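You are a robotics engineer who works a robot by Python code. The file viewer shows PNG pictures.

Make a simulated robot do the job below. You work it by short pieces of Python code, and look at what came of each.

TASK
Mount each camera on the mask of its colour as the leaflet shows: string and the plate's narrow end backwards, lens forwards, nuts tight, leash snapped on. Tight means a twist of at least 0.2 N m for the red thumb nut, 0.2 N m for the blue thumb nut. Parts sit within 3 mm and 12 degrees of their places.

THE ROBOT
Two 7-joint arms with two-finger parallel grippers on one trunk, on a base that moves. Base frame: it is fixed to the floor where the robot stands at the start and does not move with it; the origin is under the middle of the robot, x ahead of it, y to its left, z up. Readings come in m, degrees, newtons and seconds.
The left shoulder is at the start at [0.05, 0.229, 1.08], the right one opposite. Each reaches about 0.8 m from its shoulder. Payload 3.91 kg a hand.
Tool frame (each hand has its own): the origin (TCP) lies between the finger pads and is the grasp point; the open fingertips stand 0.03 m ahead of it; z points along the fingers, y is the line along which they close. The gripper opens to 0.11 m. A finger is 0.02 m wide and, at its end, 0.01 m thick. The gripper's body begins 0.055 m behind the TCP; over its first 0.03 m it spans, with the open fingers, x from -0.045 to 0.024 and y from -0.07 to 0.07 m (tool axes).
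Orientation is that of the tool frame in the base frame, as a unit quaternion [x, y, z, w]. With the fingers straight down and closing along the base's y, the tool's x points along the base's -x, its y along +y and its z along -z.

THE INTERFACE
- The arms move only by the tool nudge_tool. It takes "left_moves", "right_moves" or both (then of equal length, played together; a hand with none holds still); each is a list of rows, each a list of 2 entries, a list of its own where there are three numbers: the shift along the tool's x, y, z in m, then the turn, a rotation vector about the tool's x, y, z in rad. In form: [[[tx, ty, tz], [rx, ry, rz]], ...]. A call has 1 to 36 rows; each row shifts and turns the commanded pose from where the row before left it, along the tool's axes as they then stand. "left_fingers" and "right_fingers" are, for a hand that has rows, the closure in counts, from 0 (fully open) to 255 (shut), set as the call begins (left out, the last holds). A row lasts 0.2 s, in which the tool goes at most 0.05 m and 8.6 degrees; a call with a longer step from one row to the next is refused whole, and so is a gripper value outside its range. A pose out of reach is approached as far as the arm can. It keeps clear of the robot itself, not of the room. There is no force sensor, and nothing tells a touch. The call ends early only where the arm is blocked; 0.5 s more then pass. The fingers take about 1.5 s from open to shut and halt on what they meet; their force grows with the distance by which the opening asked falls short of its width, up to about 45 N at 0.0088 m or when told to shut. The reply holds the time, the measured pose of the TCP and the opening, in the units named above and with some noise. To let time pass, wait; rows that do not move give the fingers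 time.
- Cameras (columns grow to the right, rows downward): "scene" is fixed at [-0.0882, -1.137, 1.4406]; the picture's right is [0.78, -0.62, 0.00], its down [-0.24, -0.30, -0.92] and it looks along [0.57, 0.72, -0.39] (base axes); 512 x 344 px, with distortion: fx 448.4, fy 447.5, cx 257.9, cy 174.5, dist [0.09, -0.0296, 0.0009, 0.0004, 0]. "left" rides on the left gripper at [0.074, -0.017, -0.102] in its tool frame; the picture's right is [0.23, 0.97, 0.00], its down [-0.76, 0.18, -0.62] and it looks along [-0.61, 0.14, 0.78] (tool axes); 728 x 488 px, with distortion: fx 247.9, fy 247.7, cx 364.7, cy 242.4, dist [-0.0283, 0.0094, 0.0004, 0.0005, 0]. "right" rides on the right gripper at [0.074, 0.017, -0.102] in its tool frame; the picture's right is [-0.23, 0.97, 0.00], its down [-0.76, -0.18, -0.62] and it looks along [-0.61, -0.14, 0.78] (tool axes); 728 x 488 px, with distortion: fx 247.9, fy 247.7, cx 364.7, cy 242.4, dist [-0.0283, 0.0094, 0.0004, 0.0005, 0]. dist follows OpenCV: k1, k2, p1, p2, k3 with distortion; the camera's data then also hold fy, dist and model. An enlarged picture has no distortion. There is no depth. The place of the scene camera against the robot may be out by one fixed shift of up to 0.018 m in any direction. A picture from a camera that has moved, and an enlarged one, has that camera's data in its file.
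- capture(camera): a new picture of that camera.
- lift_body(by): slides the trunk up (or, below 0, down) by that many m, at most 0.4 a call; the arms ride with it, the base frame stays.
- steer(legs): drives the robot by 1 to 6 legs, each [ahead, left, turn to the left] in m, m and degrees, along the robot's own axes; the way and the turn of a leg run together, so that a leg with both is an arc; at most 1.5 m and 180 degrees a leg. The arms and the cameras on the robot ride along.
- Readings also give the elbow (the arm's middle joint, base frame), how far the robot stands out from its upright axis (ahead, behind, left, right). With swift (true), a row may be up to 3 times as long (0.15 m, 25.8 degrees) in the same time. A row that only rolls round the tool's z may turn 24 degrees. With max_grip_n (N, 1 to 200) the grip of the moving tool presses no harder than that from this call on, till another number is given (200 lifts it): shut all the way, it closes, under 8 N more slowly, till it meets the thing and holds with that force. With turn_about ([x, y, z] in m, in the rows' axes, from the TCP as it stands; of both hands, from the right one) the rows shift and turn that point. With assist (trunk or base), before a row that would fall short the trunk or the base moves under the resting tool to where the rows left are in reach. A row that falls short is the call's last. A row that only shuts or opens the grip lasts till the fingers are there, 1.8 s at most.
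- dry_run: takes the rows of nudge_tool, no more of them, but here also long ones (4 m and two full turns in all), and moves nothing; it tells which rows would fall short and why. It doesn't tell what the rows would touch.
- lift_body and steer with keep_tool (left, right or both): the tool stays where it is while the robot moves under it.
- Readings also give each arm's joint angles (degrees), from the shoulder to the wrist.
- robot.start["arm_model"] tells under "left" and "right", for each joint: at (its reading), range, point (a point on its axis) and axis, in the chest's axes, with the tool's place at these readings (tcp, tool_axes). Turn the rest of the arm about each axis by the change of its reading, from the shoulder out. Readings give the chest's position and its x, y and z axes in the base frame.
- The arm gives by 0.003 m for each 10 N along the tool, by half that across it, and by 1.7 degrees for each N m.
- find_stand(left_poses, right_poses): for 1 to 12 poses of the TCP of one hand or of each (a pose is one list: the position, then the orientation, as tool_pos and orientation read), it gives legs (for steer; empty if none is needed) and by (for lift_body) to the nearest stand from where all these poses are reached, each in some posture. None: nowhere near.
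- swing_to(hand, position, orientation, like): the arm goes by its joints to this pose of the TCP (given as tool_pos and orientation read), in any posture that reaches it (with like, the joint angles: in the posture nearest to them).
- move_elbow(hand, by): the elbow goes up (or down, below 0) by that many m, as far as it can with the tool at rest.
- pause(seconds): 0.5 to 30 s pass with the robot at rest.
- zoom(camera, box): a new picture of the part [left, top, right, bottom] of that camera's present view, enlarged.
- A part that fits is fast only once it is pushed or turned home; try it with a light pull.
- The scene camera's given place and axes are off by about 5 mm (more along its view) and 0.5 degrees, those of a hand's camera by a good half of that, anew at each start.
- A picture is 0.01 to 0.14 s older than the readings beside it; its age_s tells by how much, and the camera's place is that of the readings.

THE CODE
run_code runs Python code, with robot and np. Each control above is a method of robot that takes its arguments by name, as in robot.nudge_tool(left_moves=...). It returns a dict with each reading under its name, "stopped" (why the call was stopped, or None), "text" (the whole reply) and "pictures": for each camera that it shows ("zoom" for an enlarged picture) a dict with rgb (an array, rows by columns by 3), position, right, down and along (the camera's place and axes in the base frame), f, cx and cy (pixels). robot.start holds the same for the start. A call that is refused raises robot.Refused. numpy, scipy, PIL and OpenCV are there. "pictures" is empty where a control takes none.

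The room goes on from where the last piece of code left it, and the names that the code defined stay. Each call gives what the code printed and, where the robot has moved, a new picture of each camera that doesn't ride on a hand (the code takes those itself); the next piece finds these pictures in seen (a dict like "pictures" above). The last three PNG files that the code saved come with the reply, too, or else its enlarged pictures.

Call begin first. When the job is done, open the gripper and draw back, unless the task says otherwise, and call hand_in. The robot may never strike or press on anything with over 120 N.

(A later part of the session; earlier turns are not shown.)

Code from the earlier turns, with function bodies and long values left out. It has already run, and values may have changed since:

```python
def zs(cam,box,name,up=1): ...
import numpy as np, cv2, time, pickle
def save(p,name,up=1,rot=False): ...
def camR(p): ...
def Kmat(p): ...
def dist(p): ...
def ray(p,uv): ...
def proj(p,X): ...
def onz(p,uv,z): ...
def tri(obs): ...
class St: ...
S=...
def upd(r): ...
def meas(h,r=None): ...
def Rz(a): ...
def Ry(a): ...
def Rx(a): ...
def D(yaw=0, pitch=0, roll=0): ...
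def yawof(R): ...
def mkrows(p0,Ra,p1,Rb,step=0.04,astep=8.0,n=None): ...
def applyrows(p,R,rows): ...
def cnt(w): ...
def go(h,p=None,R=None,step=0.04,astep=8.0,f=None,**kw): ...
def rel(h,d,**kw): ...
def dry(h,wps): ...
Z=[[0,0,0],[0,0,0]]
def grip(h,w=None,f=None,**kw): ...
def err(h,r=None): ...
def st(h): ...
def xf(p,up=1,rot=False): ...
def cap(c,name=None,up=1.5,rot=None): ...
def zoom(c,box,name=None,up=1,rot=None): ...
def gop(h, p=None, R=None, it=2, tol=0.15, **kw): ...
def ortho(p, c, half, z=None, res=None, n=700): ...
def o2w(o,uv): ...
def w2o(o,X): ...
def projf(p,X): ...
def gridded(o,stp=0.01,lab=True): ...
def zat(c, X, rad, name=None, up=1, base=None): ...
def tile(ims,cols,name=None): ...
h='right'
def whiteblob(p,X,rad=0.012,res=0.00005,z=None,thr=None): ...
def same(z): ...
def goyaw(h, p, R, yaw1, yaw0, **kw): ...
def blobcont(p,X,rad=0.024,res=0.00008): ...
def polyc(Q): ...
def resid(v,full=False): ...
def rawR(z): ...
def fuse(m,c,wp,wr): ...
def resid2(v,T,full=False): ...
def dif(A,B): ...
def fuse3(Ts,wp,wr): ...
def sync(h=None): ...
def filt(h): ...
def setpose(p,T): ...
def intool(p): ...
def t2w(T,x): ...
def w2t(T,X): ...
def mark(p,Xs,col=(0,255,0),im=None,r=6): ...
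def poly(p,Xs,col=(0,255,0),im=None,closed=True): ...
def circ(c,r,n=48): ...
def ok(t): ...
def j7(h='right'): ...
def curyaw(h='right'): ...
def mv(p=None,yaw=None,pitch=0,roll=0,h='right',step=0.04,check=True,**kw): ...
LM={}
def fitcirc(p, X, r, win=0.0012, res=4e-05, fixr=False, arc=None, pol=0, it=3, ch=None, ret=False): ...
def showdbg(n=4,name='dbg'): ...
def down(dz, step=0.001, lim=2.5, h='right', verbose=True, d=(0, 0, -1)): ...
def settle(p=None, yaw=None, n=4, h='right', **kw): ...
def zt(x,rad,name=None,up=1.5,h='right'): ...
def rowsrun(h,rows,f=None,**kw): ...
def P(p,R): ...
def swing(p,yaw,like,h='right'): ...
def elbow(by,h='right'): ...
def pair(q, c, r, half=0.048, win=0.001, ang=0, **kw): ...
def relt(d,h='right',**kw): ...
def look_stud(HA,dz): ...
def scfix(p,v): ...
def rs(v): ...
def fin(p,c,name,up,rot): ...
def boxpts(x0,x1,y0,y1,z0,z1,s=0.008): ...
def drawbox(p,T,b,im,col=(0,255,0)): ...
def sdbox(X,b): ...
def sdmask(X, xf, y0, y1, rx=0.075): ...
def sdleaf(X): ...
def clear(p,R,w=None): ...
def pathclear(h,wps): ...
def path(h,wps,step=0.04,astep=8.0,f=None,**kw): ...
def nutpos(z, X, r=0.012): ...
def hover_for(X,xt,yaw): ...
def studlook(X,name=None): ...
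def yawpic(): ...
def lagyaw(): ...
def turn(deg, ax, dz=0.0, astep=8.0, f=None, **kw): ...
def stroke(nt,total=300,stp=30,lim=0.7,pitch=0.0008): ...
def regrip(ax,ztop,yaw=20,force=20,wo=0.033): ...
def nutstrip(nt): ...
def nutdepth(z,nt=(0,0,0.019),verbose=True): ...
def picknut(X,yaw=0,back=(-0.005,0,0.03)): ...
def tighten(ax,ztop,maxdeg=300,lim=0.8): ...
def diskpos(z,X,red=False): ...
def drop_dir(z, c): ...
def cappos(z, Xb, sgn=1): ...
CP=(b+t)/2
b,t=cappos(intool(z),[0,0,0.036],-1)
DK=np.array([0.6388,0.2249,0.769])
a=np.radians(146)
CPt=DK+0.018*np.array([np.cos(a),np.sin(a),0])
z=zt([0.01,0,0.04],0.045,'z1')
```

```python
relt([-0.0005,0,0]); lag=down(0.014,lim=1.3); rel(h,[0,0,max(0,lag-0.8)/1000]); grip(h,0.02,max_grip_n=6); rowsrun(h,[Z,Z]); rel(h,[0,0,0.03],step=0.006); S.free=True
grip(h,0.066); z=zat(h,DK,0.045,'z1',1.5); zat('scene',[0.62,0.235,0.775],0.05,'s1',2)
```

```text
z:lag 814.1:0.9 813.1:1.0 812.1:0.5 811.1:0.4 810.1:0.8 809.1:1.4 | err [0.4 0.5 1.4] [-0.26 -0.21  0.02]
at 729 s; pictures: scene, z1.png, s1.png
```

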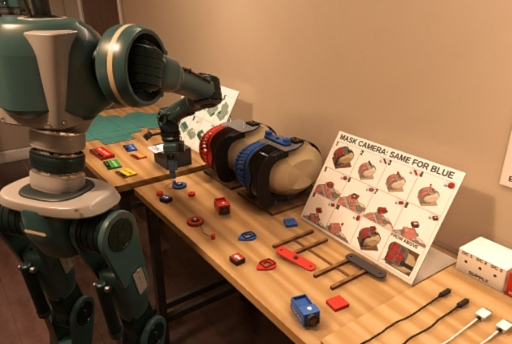

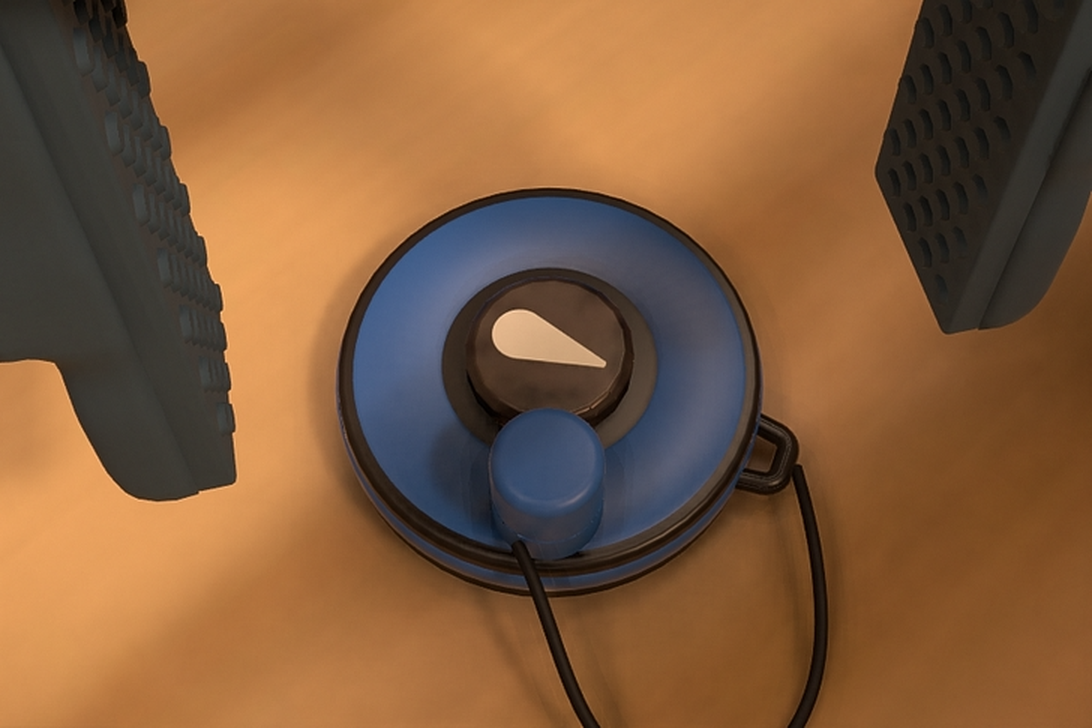

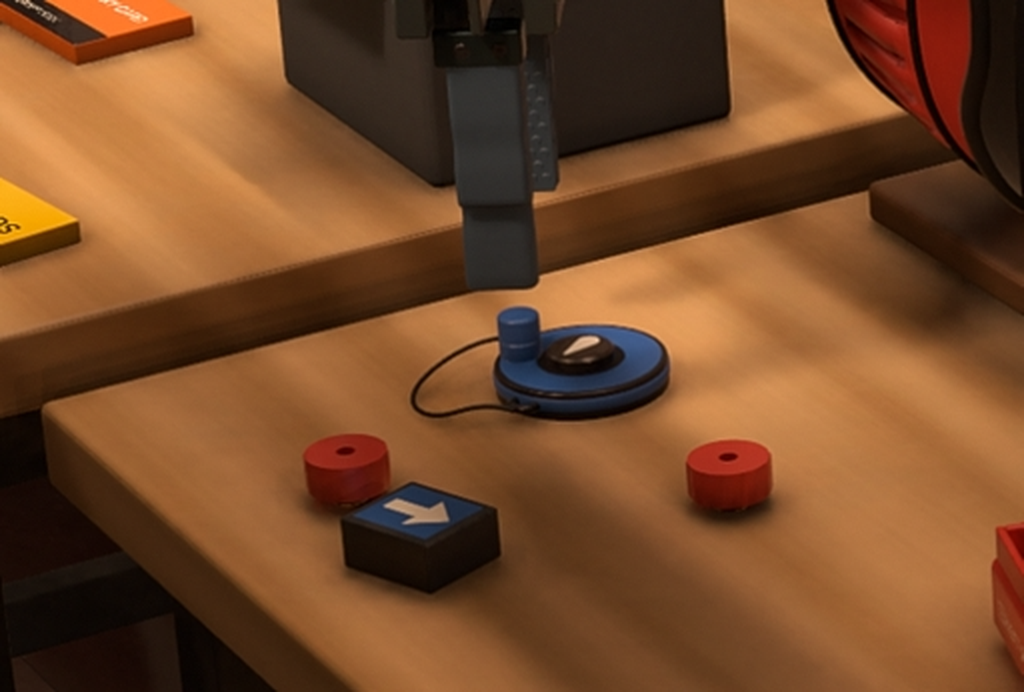

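```python
def down(dz,step=0.001,lim=2.5,h='right',verbose=True,d=(0,0,-1)):
    # step along d until the reading lags by lim mm and has stopped following
    S.free=False;d=np.array(d,float);out=[];n=int(round(dz/step));prev=meas(h)[0]@d
    for i in range(n):
        rel(h,d*step);e=err(h)[0];lag=-e@d;cur=meas(h)[0]@d;froz=abs(cur-prev)<0.00035;prev=cur
        out.append('%.1f:%.1f%s'%(S.cmd[h][0][2]*1000,lag,'*' if froz else ''))
        if (lag>lim and froz) or lag>lim+1.5 or np.linalg.norm(e)>lim+4: break
    if verbose: print('z:lag',' '.join(out),'| err',e.round(1),err(h)[1].round(2))
    return lag
settle([DK[0],DK[1],0.83],-23.7); z=zat(h,DK,0.035); A,B=diskpos(z,DK); print(drop_dir(z,[A[0],A[1],0.7732]))
A=(A+DK)/2
mv([A[0],A[1],0.80],-23.7,step=0.01); down(0.008,step=0.002)
grip(h,0.057); print(grip(h,0.0,max_grip_n=6)); rowsrun(h,[Z,Z]); print(grip(h,0.0,max_grip_n=20)); print(grip(h,0.0,max_grip_n=40)); st(h)
rel(h,[0,0,0.01],step=0.002); rel(h,[0,0,0.04],step=0.005); S.free=True
z=zt([0.01,0,0.023],0.045,'z1'); q=intool(z); DT=diskpos(q,[0,0,0.023])[1]; print(drop_dir(q,DT-[0,0,0.0042]))
zat('scene',S.cmd[h][0]-[0.01,0,0.03],0.05,'s1',2)
```

```text
disk [638.09 225.41 769.  ] by size [638.18 225.34 768.74] q 0.95
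(array([0.6395, 0.2259, 0.7732]), np.float64(-158.6595426045475), np.float64(62.175000000000004))
z:lag 798.1:-0.3 796.1:-1.8 794.1:-1.5 792.1:0.2* | err [ 0.2 -0.4  0.2] [-0.11 -0.07 -0.19]
0.0522
0.0521
0.0514
right p [0.6387 0.2246 0.7923] yaw -23.9 w 0.0514 err mm [ 0.21 -0.45  0.23] deg [-0.11 -0.07 -0.19] q [64.5, 2.5, -108.0, 50.3, -99.5, 59.9, -71.7]
disk [ 0.09  0.28 23.  ] by size [ 1.63  0.67 20.3 ] q 0.43
(array([0.0013, 0.0015, 0.0161]), np.float64(-44.948533157328235), np.float64(59.9475))
at 742 s; pictures: scene, z1.png, s1.png
```

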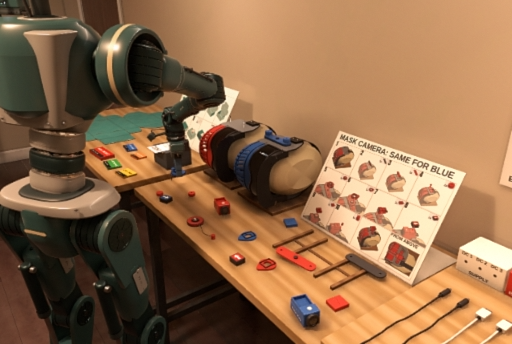

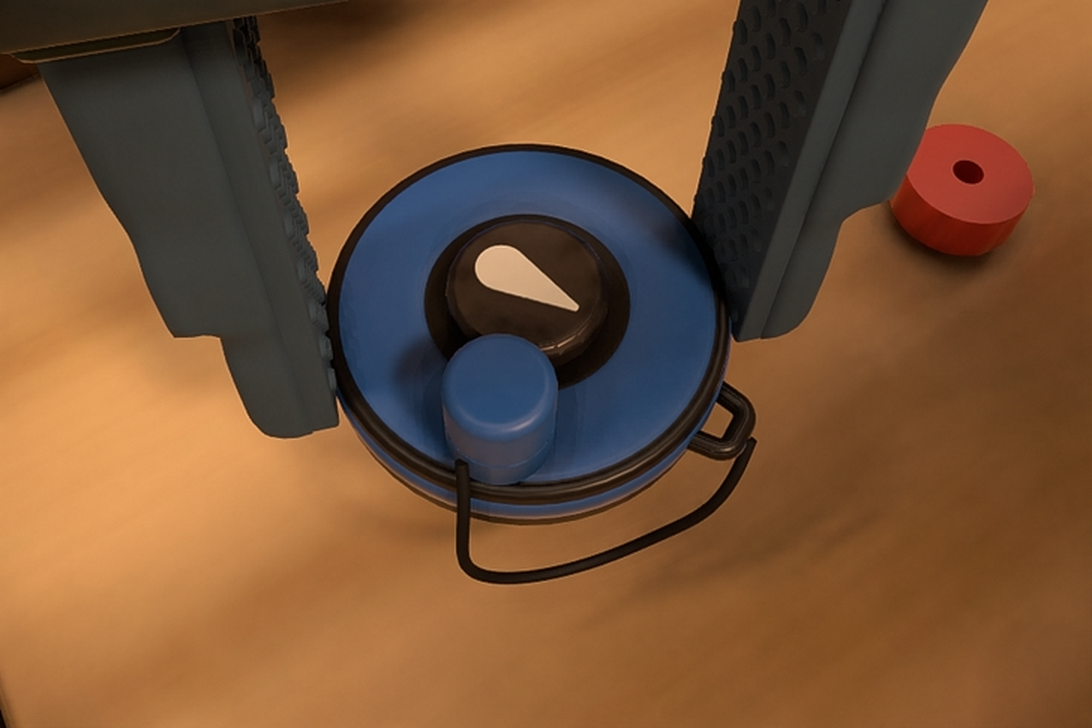

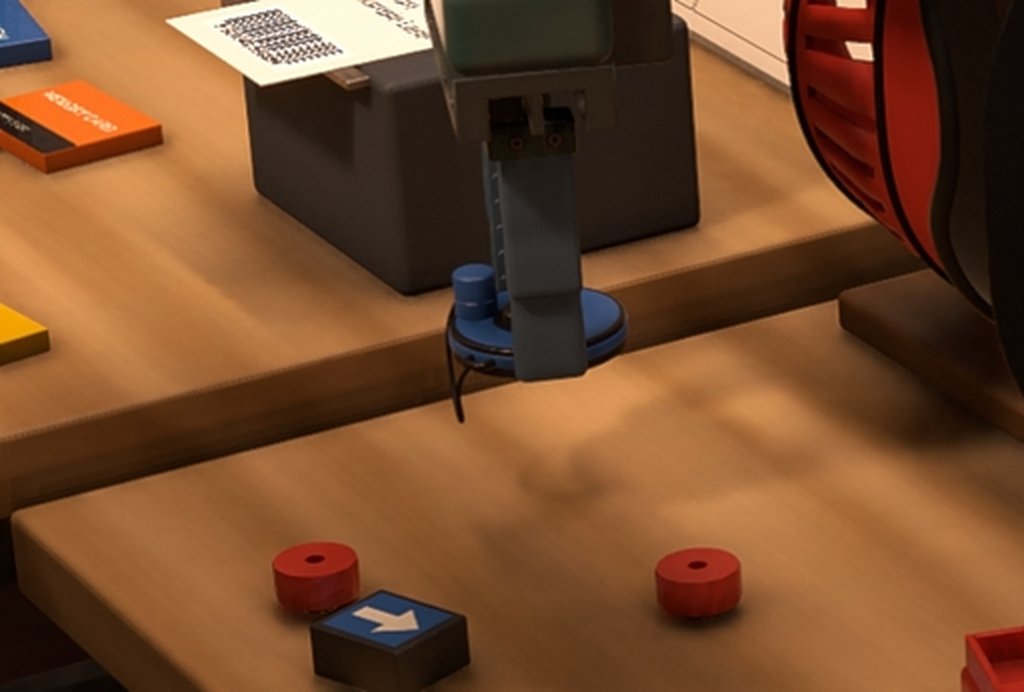

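```python
def diskpos(z,X,red=False,arc=None):
    ch=[1,-0.5,-0.5] if red else [-1,0,1]
    a=fitcirc(z,X,0.0245,win=0.0025,pol=-1,ch=ch,arc=arc); a=fitcirc(z,a[0],0.0245,win=0.0006,pol=-1,ch=ch,arc=arc)
    o=z['position']; Xs=o+(a[0]-o)*0.02455/a[1]
    print('disk',(a[0]*1000).round(2),'by size',(Xs*1000).round(2),'q %.2f'%a[2]); return a[0],Xs
mv([0.63,0.22,1.08],-23.7,step=0.015)
z=zt([0.0,0,0.023],0.035); q=intool(z); DT=diskpos(q,[0,0,0.023])[1]; showdbg(1)
mv([0.80,0.0,1.08],-228.3,step=0.012,astep=5)
BOSS=np.array([0.8557,-0.0712,0.9807])
settle(hover_for(BOSS,[0.05,0.0,0.075],-228.3),-228.3,step=0.012); st(h)
z=zat(h,BOSS,0.04,'z1',1.5); print(fitcirc(z,BOSS,0.0048,win=0.0015)); showdbg(2)
```

```text
disk [ 0.73  0.14 23.  ] by size [ 0.39  0.05 23.6 ] q 0.97
right p [ 0.8235 -0.0348  1.055 ] yaw 131.7 w 0.0514 err mm [ 0.88 -0.78 -0.58] deg [ 0.05 -0.13  0.03] q [93.5, 52.9, -100.6, 81.4, -86.8, 82.6, 106.4]
(array([ 0.8556, -0.0712,  0.9807]), np.float64(0.004653085453406837), np.float64(0.9916666666666667))
at 759 s; pictures: scene, z1.png, dbg.png
```

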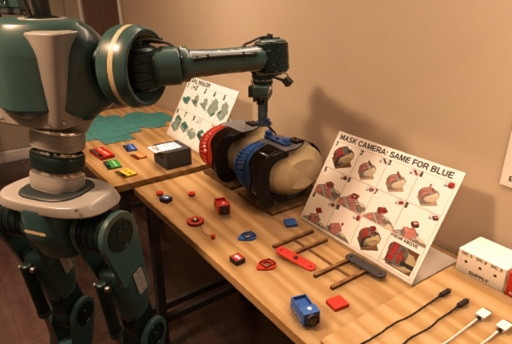

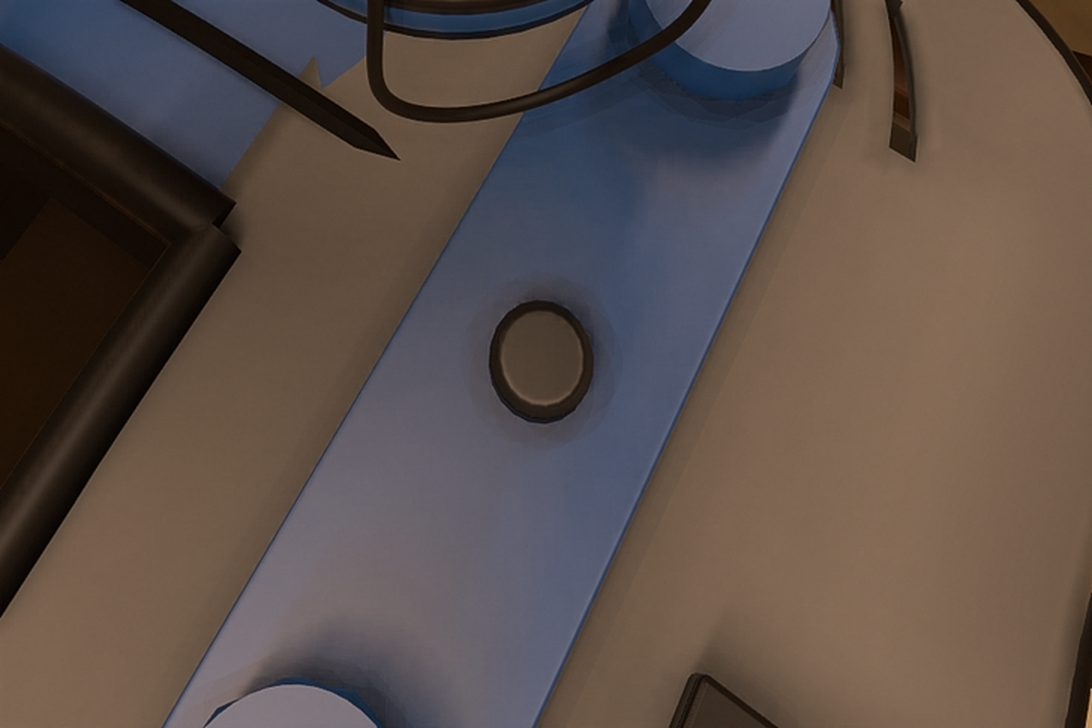

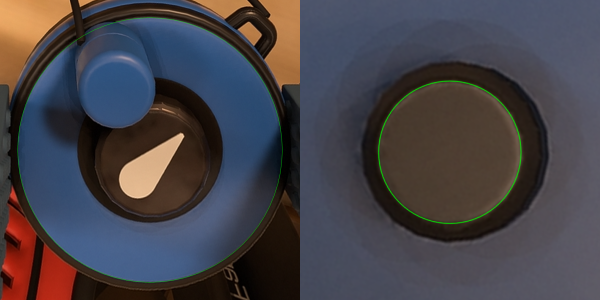

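```python
W=[]
for d in ([0.002,0,0],[-0.002,0.002,0],[0,-0.002,0],[0,0,-0.002]):
    rel(h,d); z=zat(h,BOSS,0.03); a=fitcirc(z,BOSS,0.00465,win=0.0012); W.append(t2w(S.cmd[h],w2t(z['T'],a[0])))
print(np.mean(W,0),np.std(W,0)); B=np.mean(W,0); B[2]=0.9767
DT=np.array([0.0005,0.0001,0.0235])
T0=hover_for(B,[DT[0],DT[1],0.0325],-228.3); print(T0)
mv([T0[0]+0.012,T0[1],1.056],step=0.006,yaw=-228.3); mv([T0[0]+0.012,T0[1],1.032],-228.3,step=0.004); mv(T0+[0,0,0.010],-228.3,step=0.002); st(h)
z=zt([0.01,0,0.03],0.05,'z1'); zat('scene',B,0.04,'s1',2)
```

```text
[ 0.8554 -0.0712  0.9804] [0.0002 0.0001 0.0002]
[ 0.8552 -0.0707  1.0092]
right p [ 0.8564 -0.0708  1.0181] yaw 131.7 w 0.0514 err mm [ 1.13 -0.06 -1.02] deg [-0.04 -0.1   0.03] q [88.5, 53.6, -101.0, 73.0, -87.3, 78.1, 97.4]
at 767 s; pictures: scene, z1.png, s1.png
```

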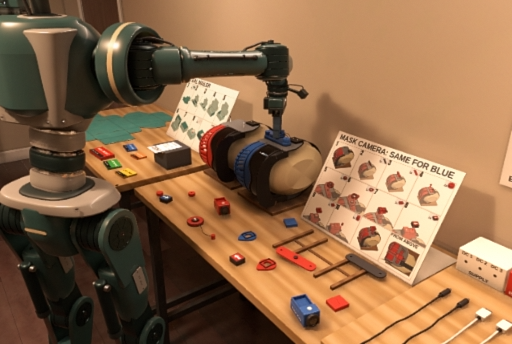

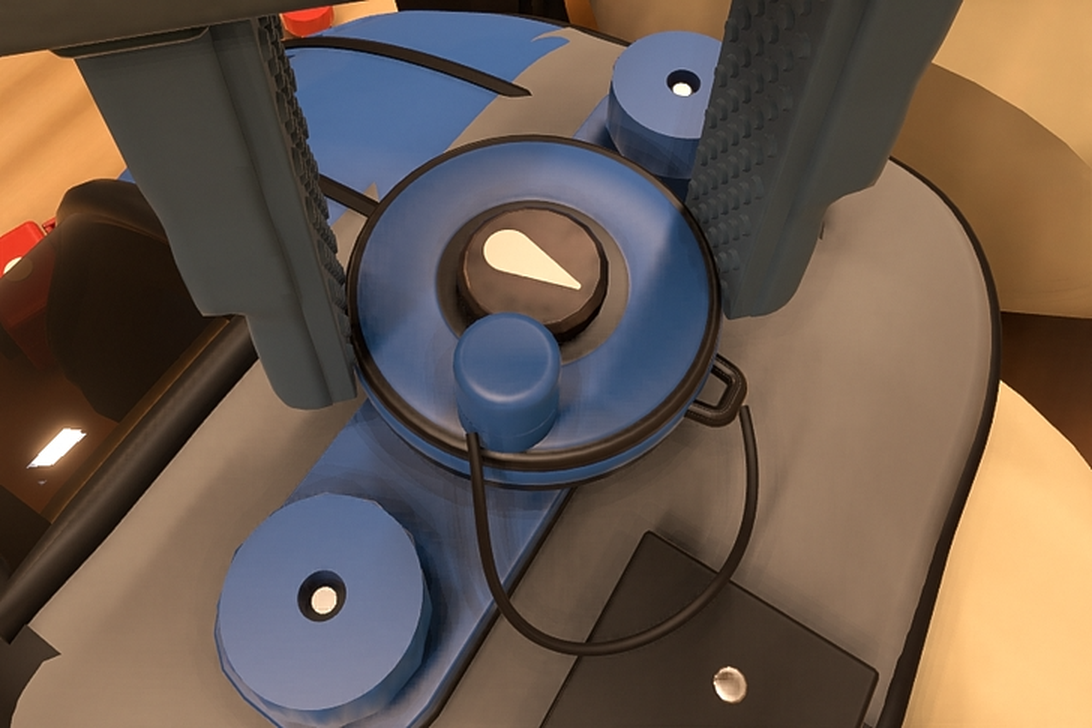

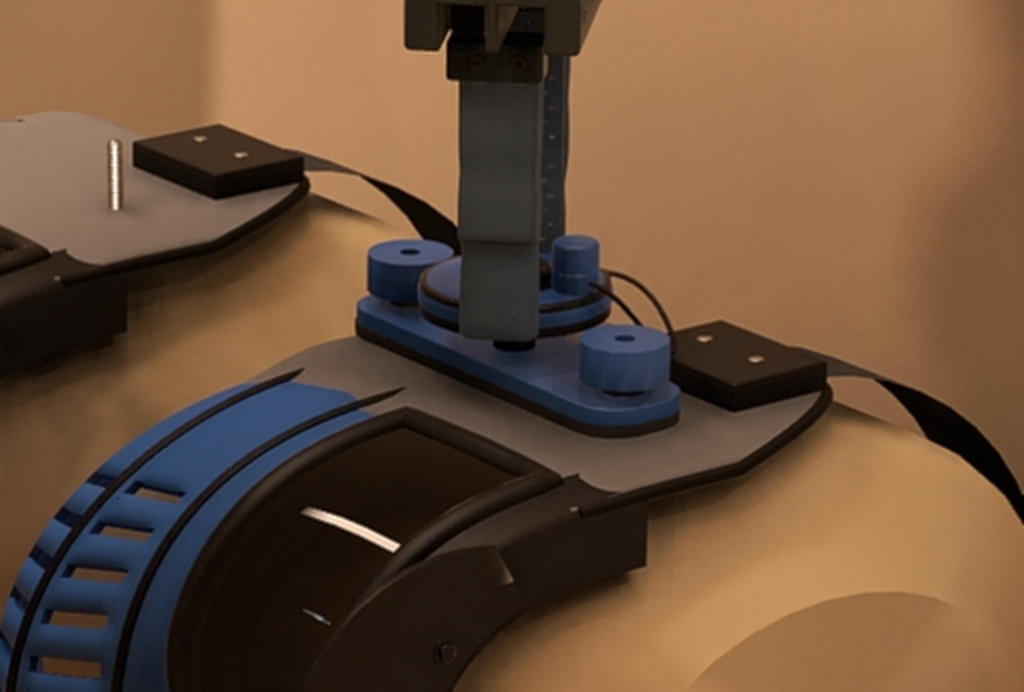

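```python
def studs_in_tool(z,b1,b2):
    q=intool(z); x1=w2t(z['T'],b1); x2=w2t(z['T'],b2); d=x1-x2
    A,B=pair(q,(x1+x2)/2,0.0015,win=0.0013,ang=np.degrees(np.arctan2(d[1],d[0])),pol=-1); return (A+B)/2,np.degrees(np.arctan2(*(A-B)[[1,0]]))
M,an=studs_in_tool(z,LM['b1'],LM['b2']); print(M,an); showdbg(2)
DTn=diskpos(intool(z),DT)[1]
S.free=False; e=M-DT; print(e)
if np.linalg.norm(e[:2])<0.002:
    relt([e[0]*0.5,e[1]*0.5,0]); lag=down(0.014,lim=2.0)
z=zt([0.01,0,0.03],0.05,'z1'); M,an=studs_in_tool(z,LM['b1'],LM['b2']); print(M,an); diskpos(intool(z),DT)
```

```text
pair [-33.36 -34.21  29.87] [34.41 33.78 29.87] r 1.51 1.51 q 0.93 1.00
[ 0.0005 -0.0002  0.0299] -134.9117774322786
disk [ 0.54  0.04 23.5 ] by size [ 0.51  0.03 23.55] q 0.96
[ 0.     -0.0003  0.0064]
z:lag 1018.1:-0.3* 1017.1:-0.9 1016.1:0.1* 1015.1:-0.3 1014.1:-0.9 1013.1:-0.1* 1012.1:0.9* 1011.1:0.3 1010.1:-0.4 1009.1:-1.0 1008.1:-0.5 1007.1:0.5* 1006.1:1.5* 1005.1:2.5* | err [ 1.2 -0.7  2.5] [ 0.11 -0.04  0.03]
pair [-33.53 -33.95  19.47] [34.22 34.06 19.47] r 1.47 1.50 q 0.83 1.00
[0.0003 0.0001 0.0195] -134.89105913079044
disk [ 0.53  0.05 23.5 ] by size [ 0.5   0.05 23.55] q 0.95
at 774 s; pictures: scene, dbg.png, z1.png
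```

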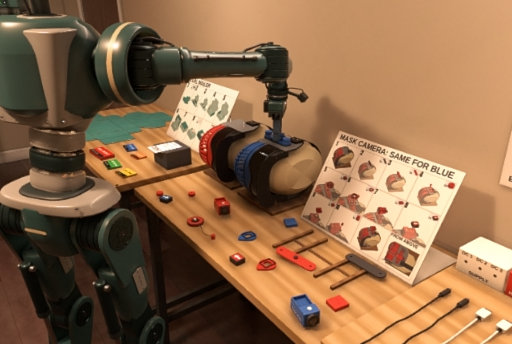

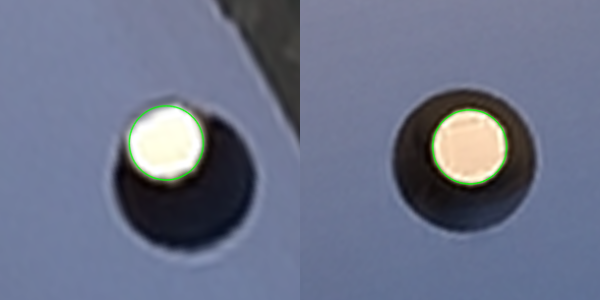

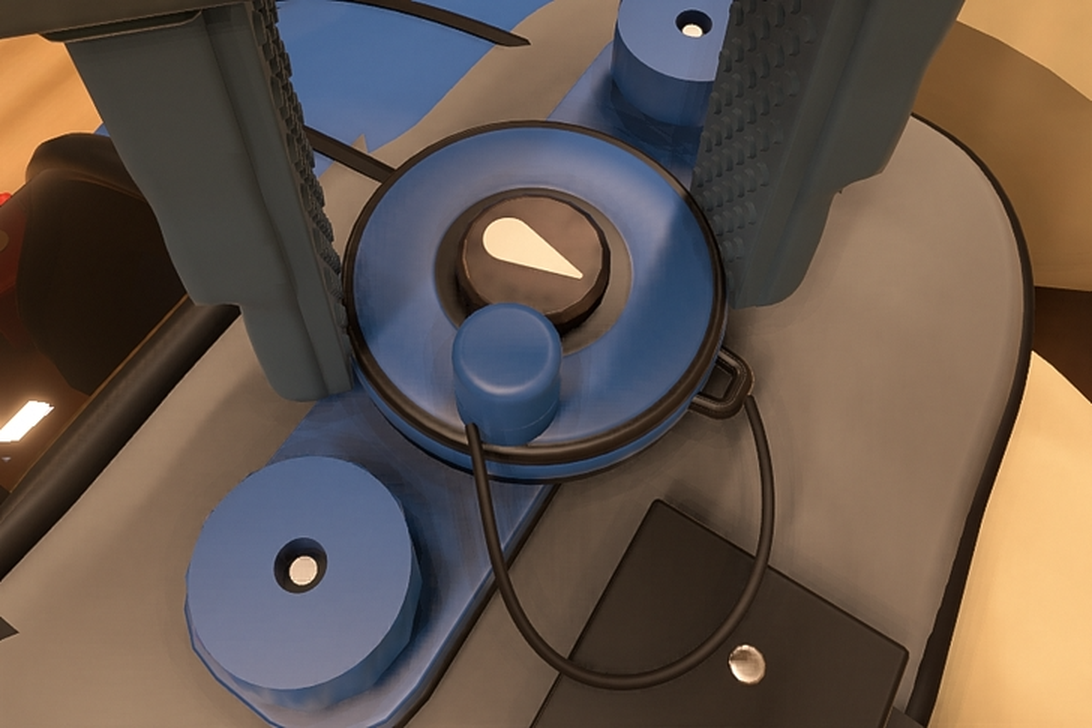

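```python
def press(n,step=0.001,d=-1):
    out=[]
    for i in range(n):
        rel(h,[0,0,d*step]); out.append('%.1f:%.1f(%.1f)'%(S.cmd[h][0][2]*1000,meas(h)[0][2]*1000,err(h)[0][2]))
    print('cmd:read(lag)',' '.join(out),err(h)[0].round(1))
press(4); z=zt([0.01,0,0.03],0.05); print(studs_in_tool(z,LM['b1'],LM['b2'])); diskpos(intool(z),DT)
press(9,d=1); z=zt([0.01,0,0.03],0.05,'z1'); print(studs_in_tool(z,LM['b1'],LM['b2'])); diskpos(intool(z),DT)
```

```text
cmd:read(lag) 1004.1:1007.7(3.6) 1003.1:1007.7(4.6) 1002.1:1007.7(5.6) 1001.1:1007.7(6.6) [ 1.1 -0.6  6.6]
pair [-33.34 -33.97  19.68] [34.44 34.01 19.68] r 1.48 1.50 q 0.77 1.00
(array([0.0006, 0.    , 0.0197]), np.float64(-134.92108674280828))
disk [ 0.52  0.05 23.5 ] by size [ 0.51  0.05 23.53] q 0.96
cmd:read(lag) 1002.1:1007.7(5.6) 1003.1:1007.7(4.6) 1004.1:1007.7(3.6) 1005.1:1007.7(2.6) 1006.1:1007.7(1.6) 1007.1:1007.7(0.6) 1008.1:1007.8(-0.3) 1009.1:1007.8(-1.3) 1010.1:1007.8(-2.3) [ 1.1 -0.6 -2.3]
pair [-33.28 -33.97  19.66] [34.47 34.05 19.66] r 1.48 1.51 q 0.77 1.00
(array([0.0006, 0.    , 0.0197]), np.float64(-134.887516406971))
disk [ 0.54  0.04 23.5 ] by size [ 0.54  0.04 23.5 ] q 0.96
at 779 s; pictures: scene, z1.png
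```

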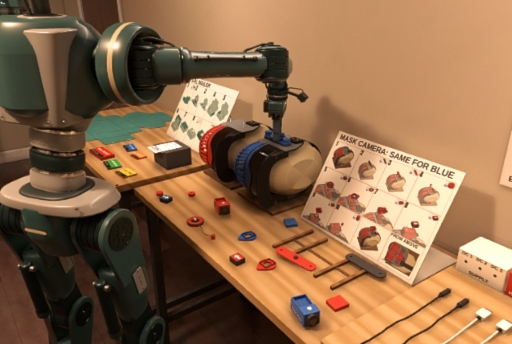

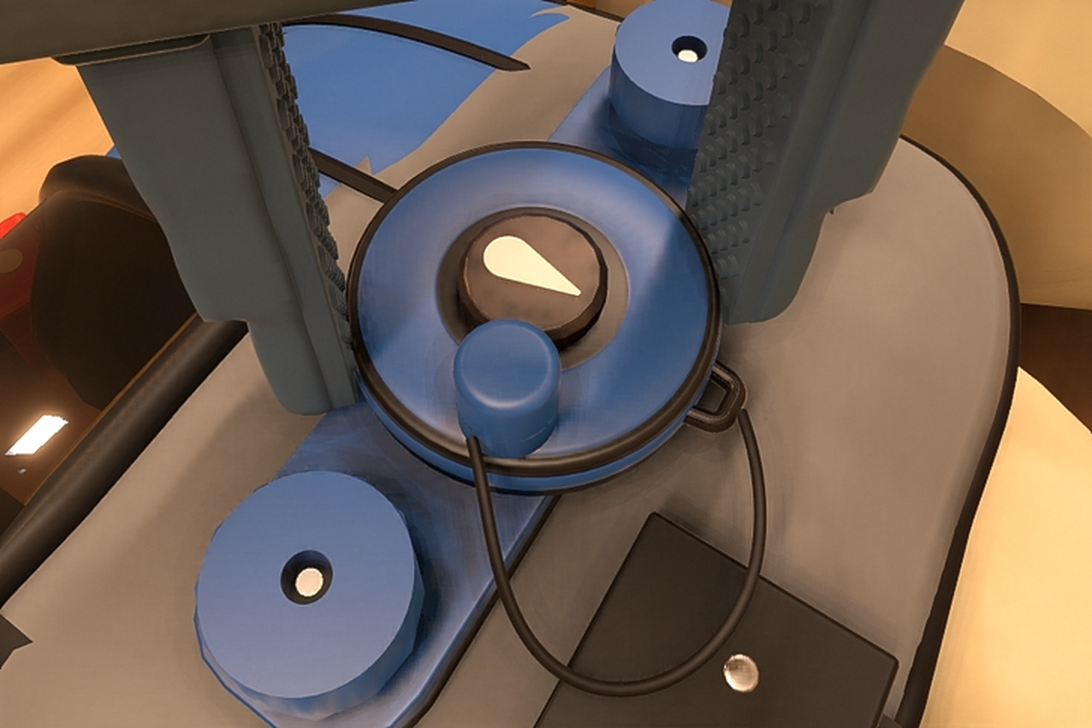

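```python
rel(h,[0,0,-0.002]); grip(h,0.058); rel(h,[0,0,0.035],step=0.01); S.free=True; S.n[h]=2
X0=t2w((T0,D(-228.3)),[0.0195,0.004,0]); X0[2]=0.985; print(X0)
z=zat(h,X0,0.03,'z1',1.5); b,t=cappos(z,X0); showdbg(2); CP=(b+t)/2
print(onz(z,proj(z,LM['rv1']),0.977))
```

```text
[ 0.8652 -0.088   0.985 ]
cap bottom [865.36 -88.78 985.  ] q 0.41 top [861.33 -88.47 997.9 ] q 0.95
[ 0.9002 -0.1009  0.977 ]
at 781 s; pictures: scene, z1.png, dbg.png
```

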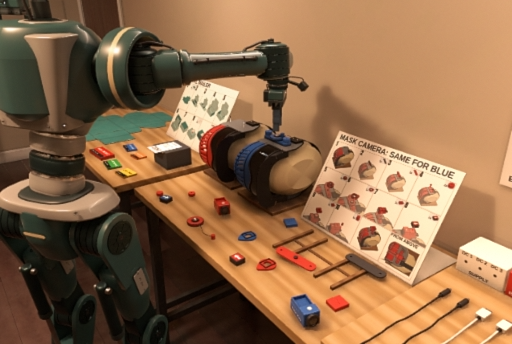

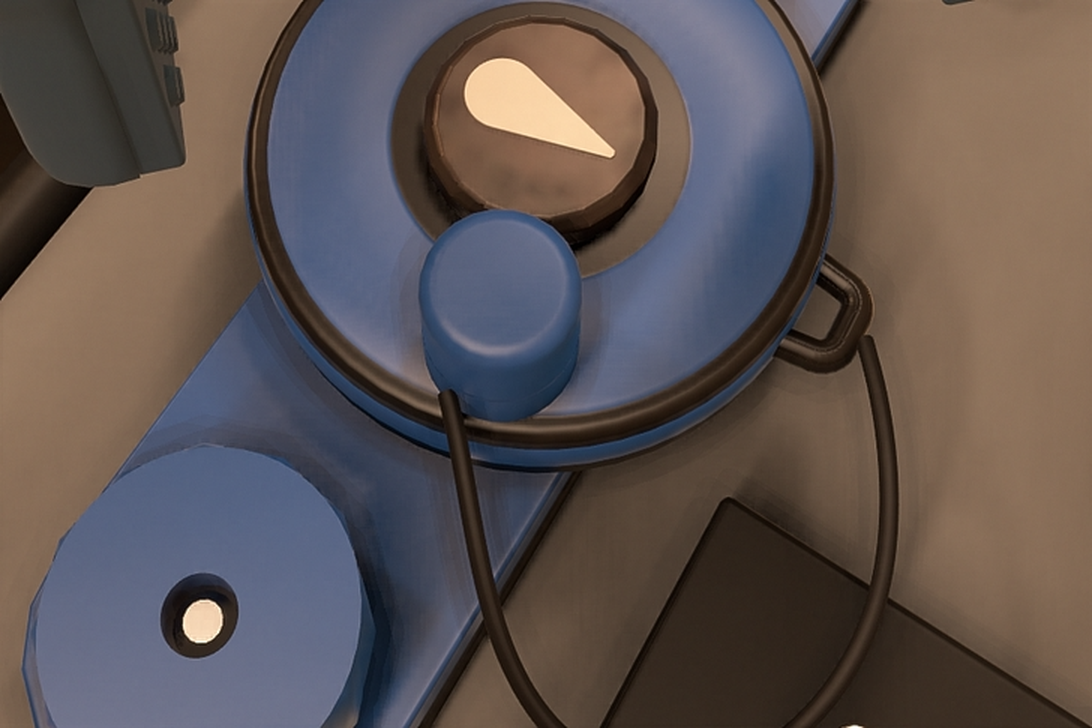

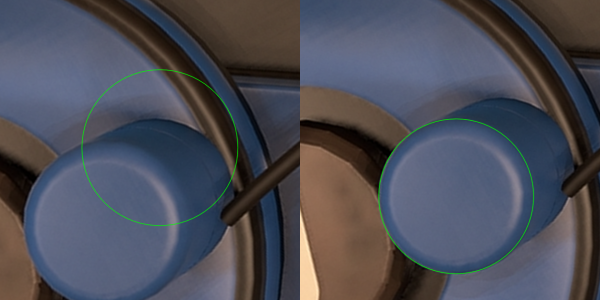

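```python
CP=np.array([0.8613,-0.0885,0.985])
mv([CP[0],CP[1],1.05],-85); grip(h,0.024); settle([CP[0],CP[1],1.042],-85)
z=zat(h,CP+[0,0,0.007],0.02); b,t=cappos(z,CP); CP[:2]=(CP[:2]+t[:2])/2
mv([CP[0],CP[1],1.028],-85,step=0.008); down(0.006,step=0.002)
print(grip(h,0.0,max_grip_n=12)); rowsrun(h,[Z,Z]); st(h)
rel(h,[0,0,0.016],step=0.004); S.free=True
z=zt([0,0,0.028],0.02); b,t=cappos(intool(z),[0,0,0.037],-1); CT=(b+t)/2; showdbg(4)
PK=np.array([0.8996,-0.1118,0.977])
mv([PK[0],PK[1],1.035],15,step=0.004); mv([PK[0],PK[1],1.020],15,step=0.004)
z=zt([0.0,0,0.04],0.05,'z1'); zat('scene',PK,0.04,'s1',2)
```

```text
cap bottom [860.23 -88.19 985.  ] q 0.29 top [862.  -89.8 997.9] q 1.00
z:lag 1025.8:0.9* 1023.8:-0.3 1021.8:-0.8 | err [ 0.8 -0.6 -0.8] [ 0.03  0.   -0.07]
0.0114
right p [ 0.8621 -0.0895  1.021 ] yaw -85.1 w 0.0114 err mm [ 0.44 -0.21 -0.83] deg [ 0.1   0.09 -0.07] q [86.2, 55.8, -95.9, 72.3, -89.2, 80.8, -48.5]
cap bottom [-0.57 -0.17 37.  ] q 0.83 top [-0.46  0.   24.1 ] q 0.67
at 799 s; pictures: scene, dbg.png, z1.png, s1.png
```

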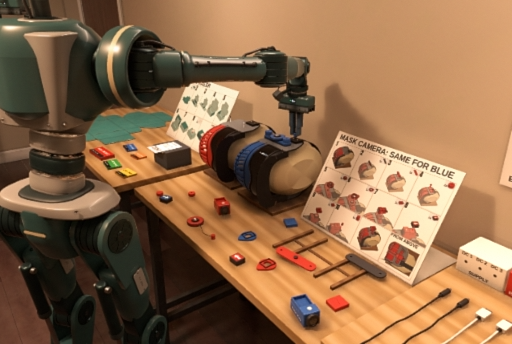

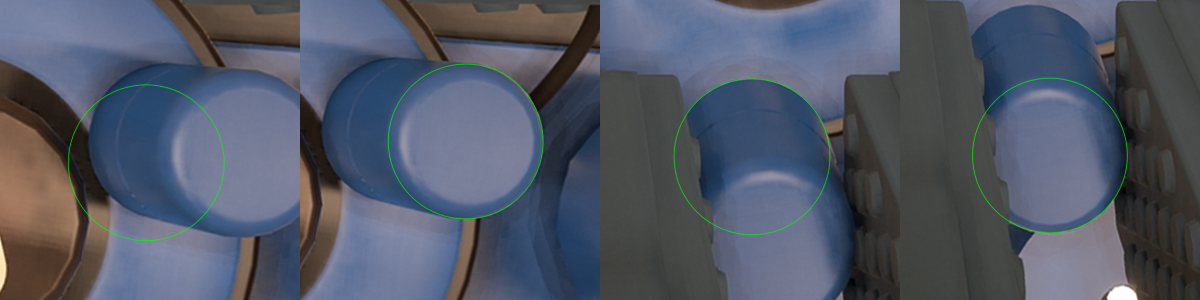

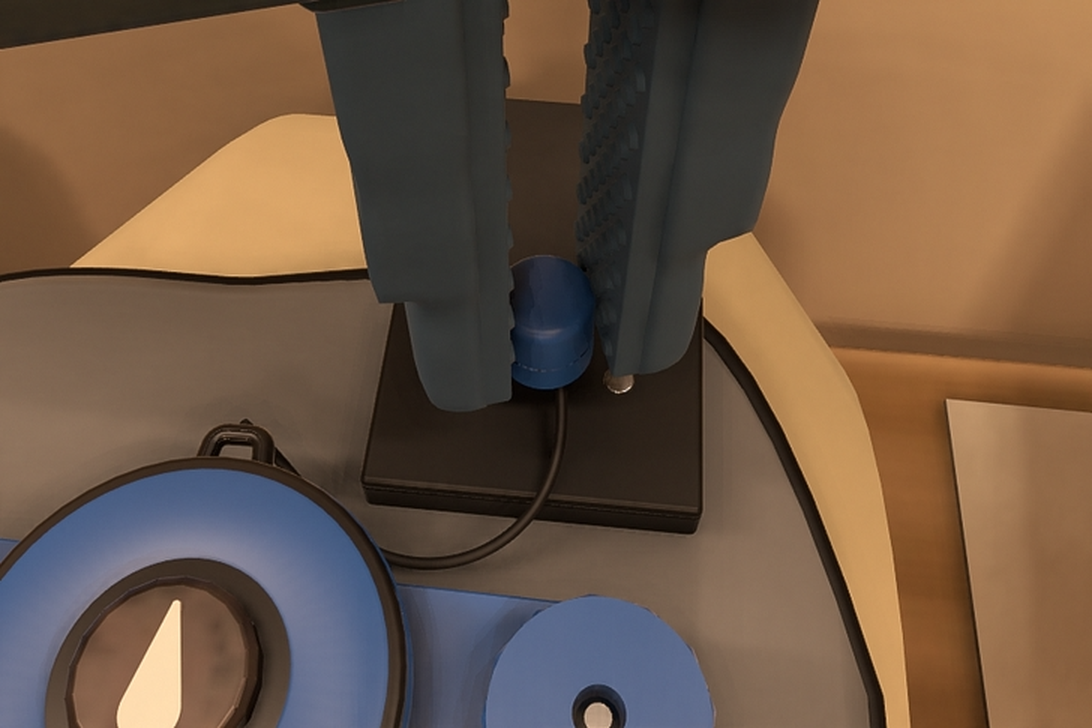

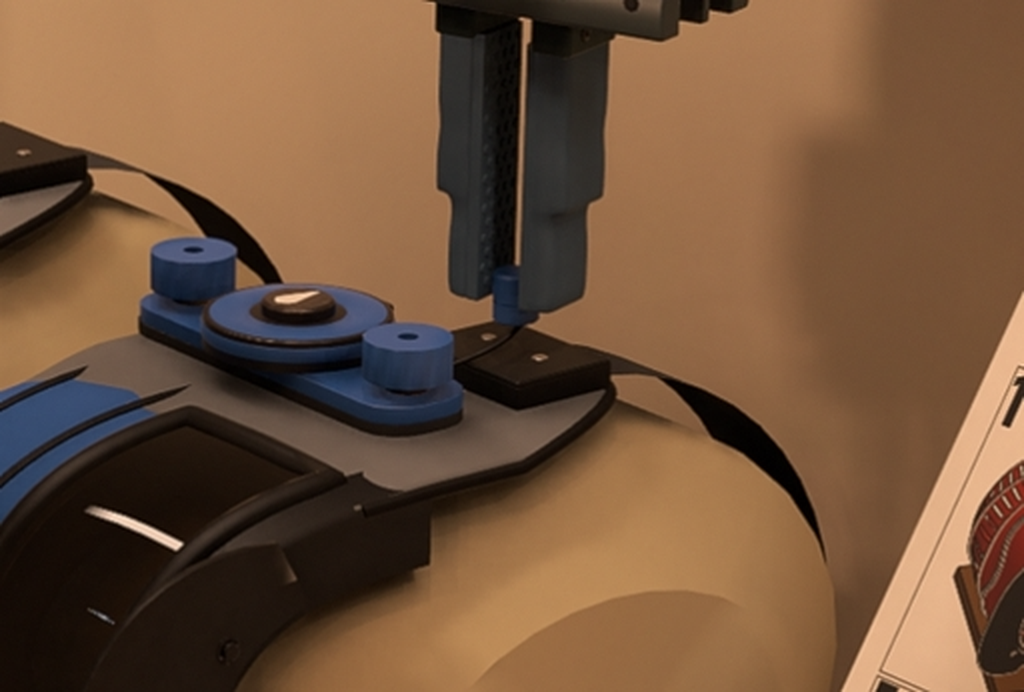

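```python
mv([PK[0],PK[1],1.024],15,step=0.004); mv([PK[0],PK[1],1.024],-150); mv([PK[0],PK[1],1.019],-150,step=0.004)
zat('scene',PK,0.03,'s1',2); z=zt([0.0,0,0.04],0.05,'z1')
```

```text
at 805 s; pictures: scene, s1.png, z1.png
```

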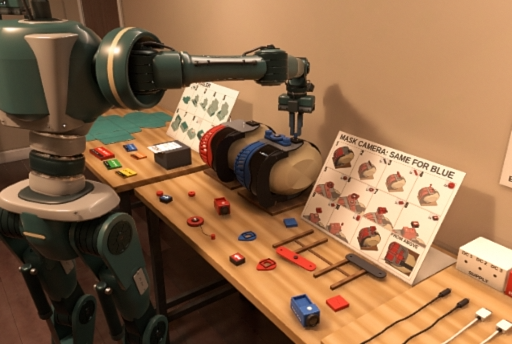

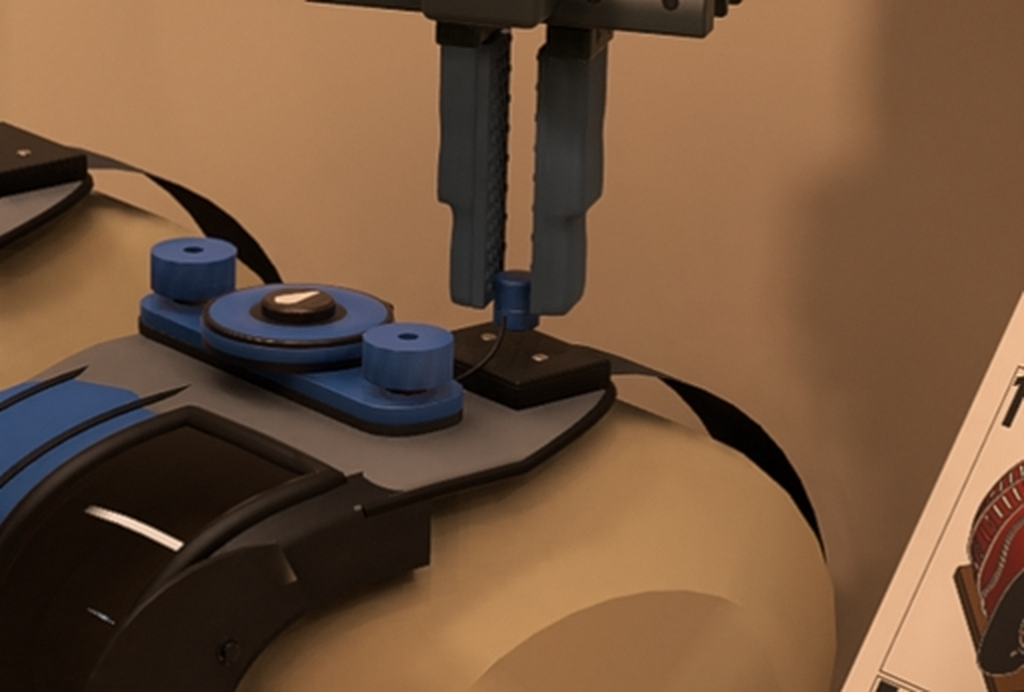

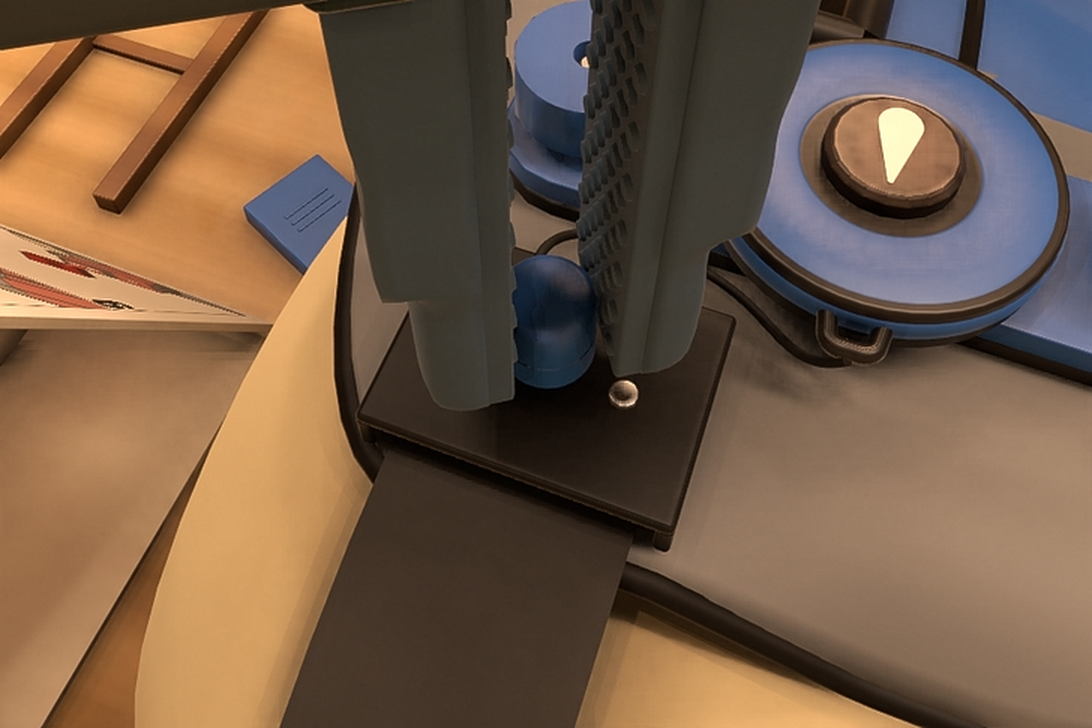

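```python
lag=down(0.010,lim=1.3); z=zt([0.0,0,0.035],0.025,'z1'); cappos(intool(z),[CT[0],CT[1],0.037],-1); zat('scene',PK,0.03,'s1',2)
```

```text
z:lag 1018.0:-0.4 1017.0:-0.9 1016.0:1.6 1015.0:-0.1 1014.0:0.9* 1013.0:1.0 1012.0:0.0 1011.0:1.0* 1010.0:2.0* | err [-0.1  0.6  2. ] [-0.05 -0.24  0.13]
cap bottom [-0.55 -0.16 37.  ] q 0.78 top [-0.52  0.02 24.1 ] q 0.65
at 809 s; pictures: scene, z1.png, s1.png
```

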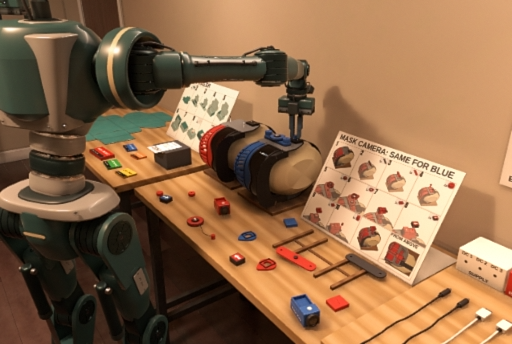

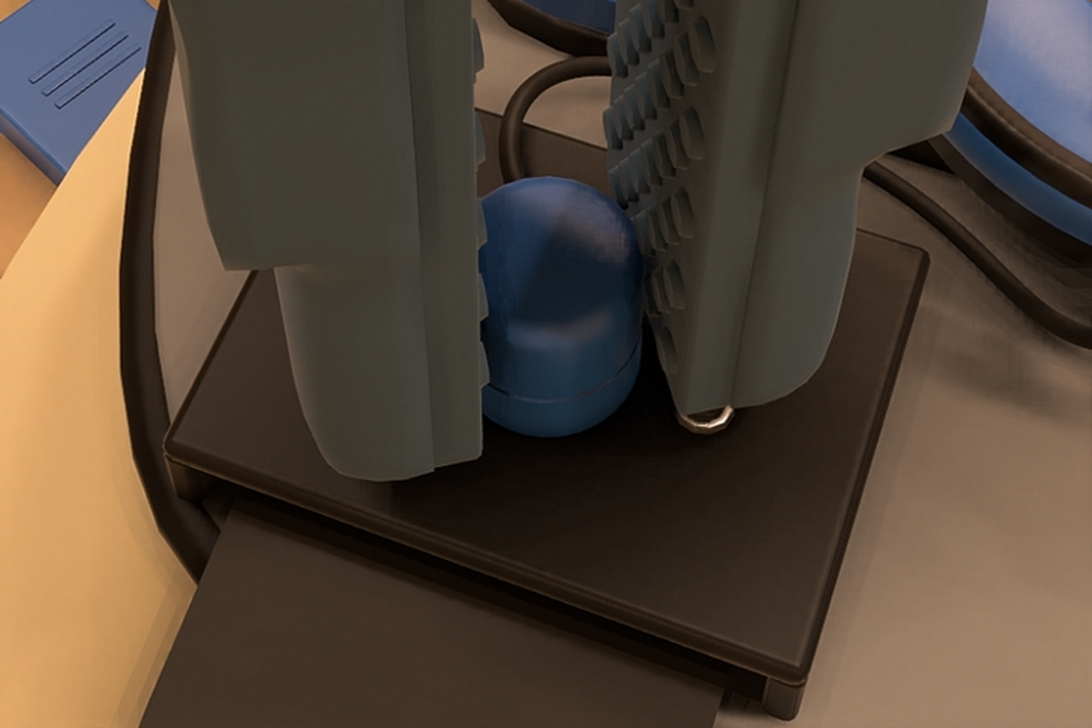

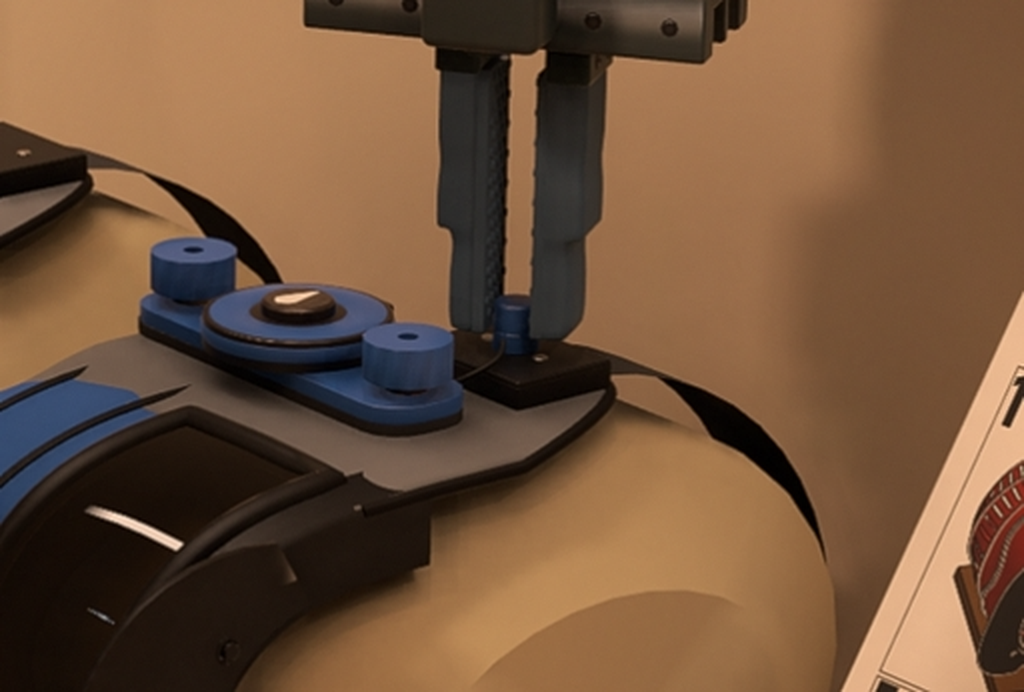

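```python
rel(h,[0,0,0.0012]); grip(h,0.021,max_grip_n=6); rowsrun(h,[Z,Z]); rel(h,[0,0,0.04],step=0.008); S.free=True; S.n[h]=2
grip(h,0.08); mv([0.87,-0.08,1.075],-150); z=zat(h,[0.875,-0.085,0.98],0.045,'z1',1.5)
mv([0.75,-0.15,1.10],0); mv([0.60,-0.21,1.08],0); settle([0.60,-0.215,0.85],0); st(h)
g0=zat(h,[0.597,-0.215,0.766],0.04,'g0',1.5)
mv([0.59,-0.225,0.85],-90); g1=zat(h,[0.597,-0.215,0.766],0.04,'g1',1.5)
```

```text
right p [ 0.6005 -0.2154  0.8509] yaw 0.0 w 0.0799 err mm [ 0.5 -0.4  0.9] deg [-0.11  0.11  0.  ] q [63.4, 86.2, -114.6, 120.3, -123.7, 49.0, -102.5]
at 827 s; pictures: scene, z1.png, g0.png, g1.png
```

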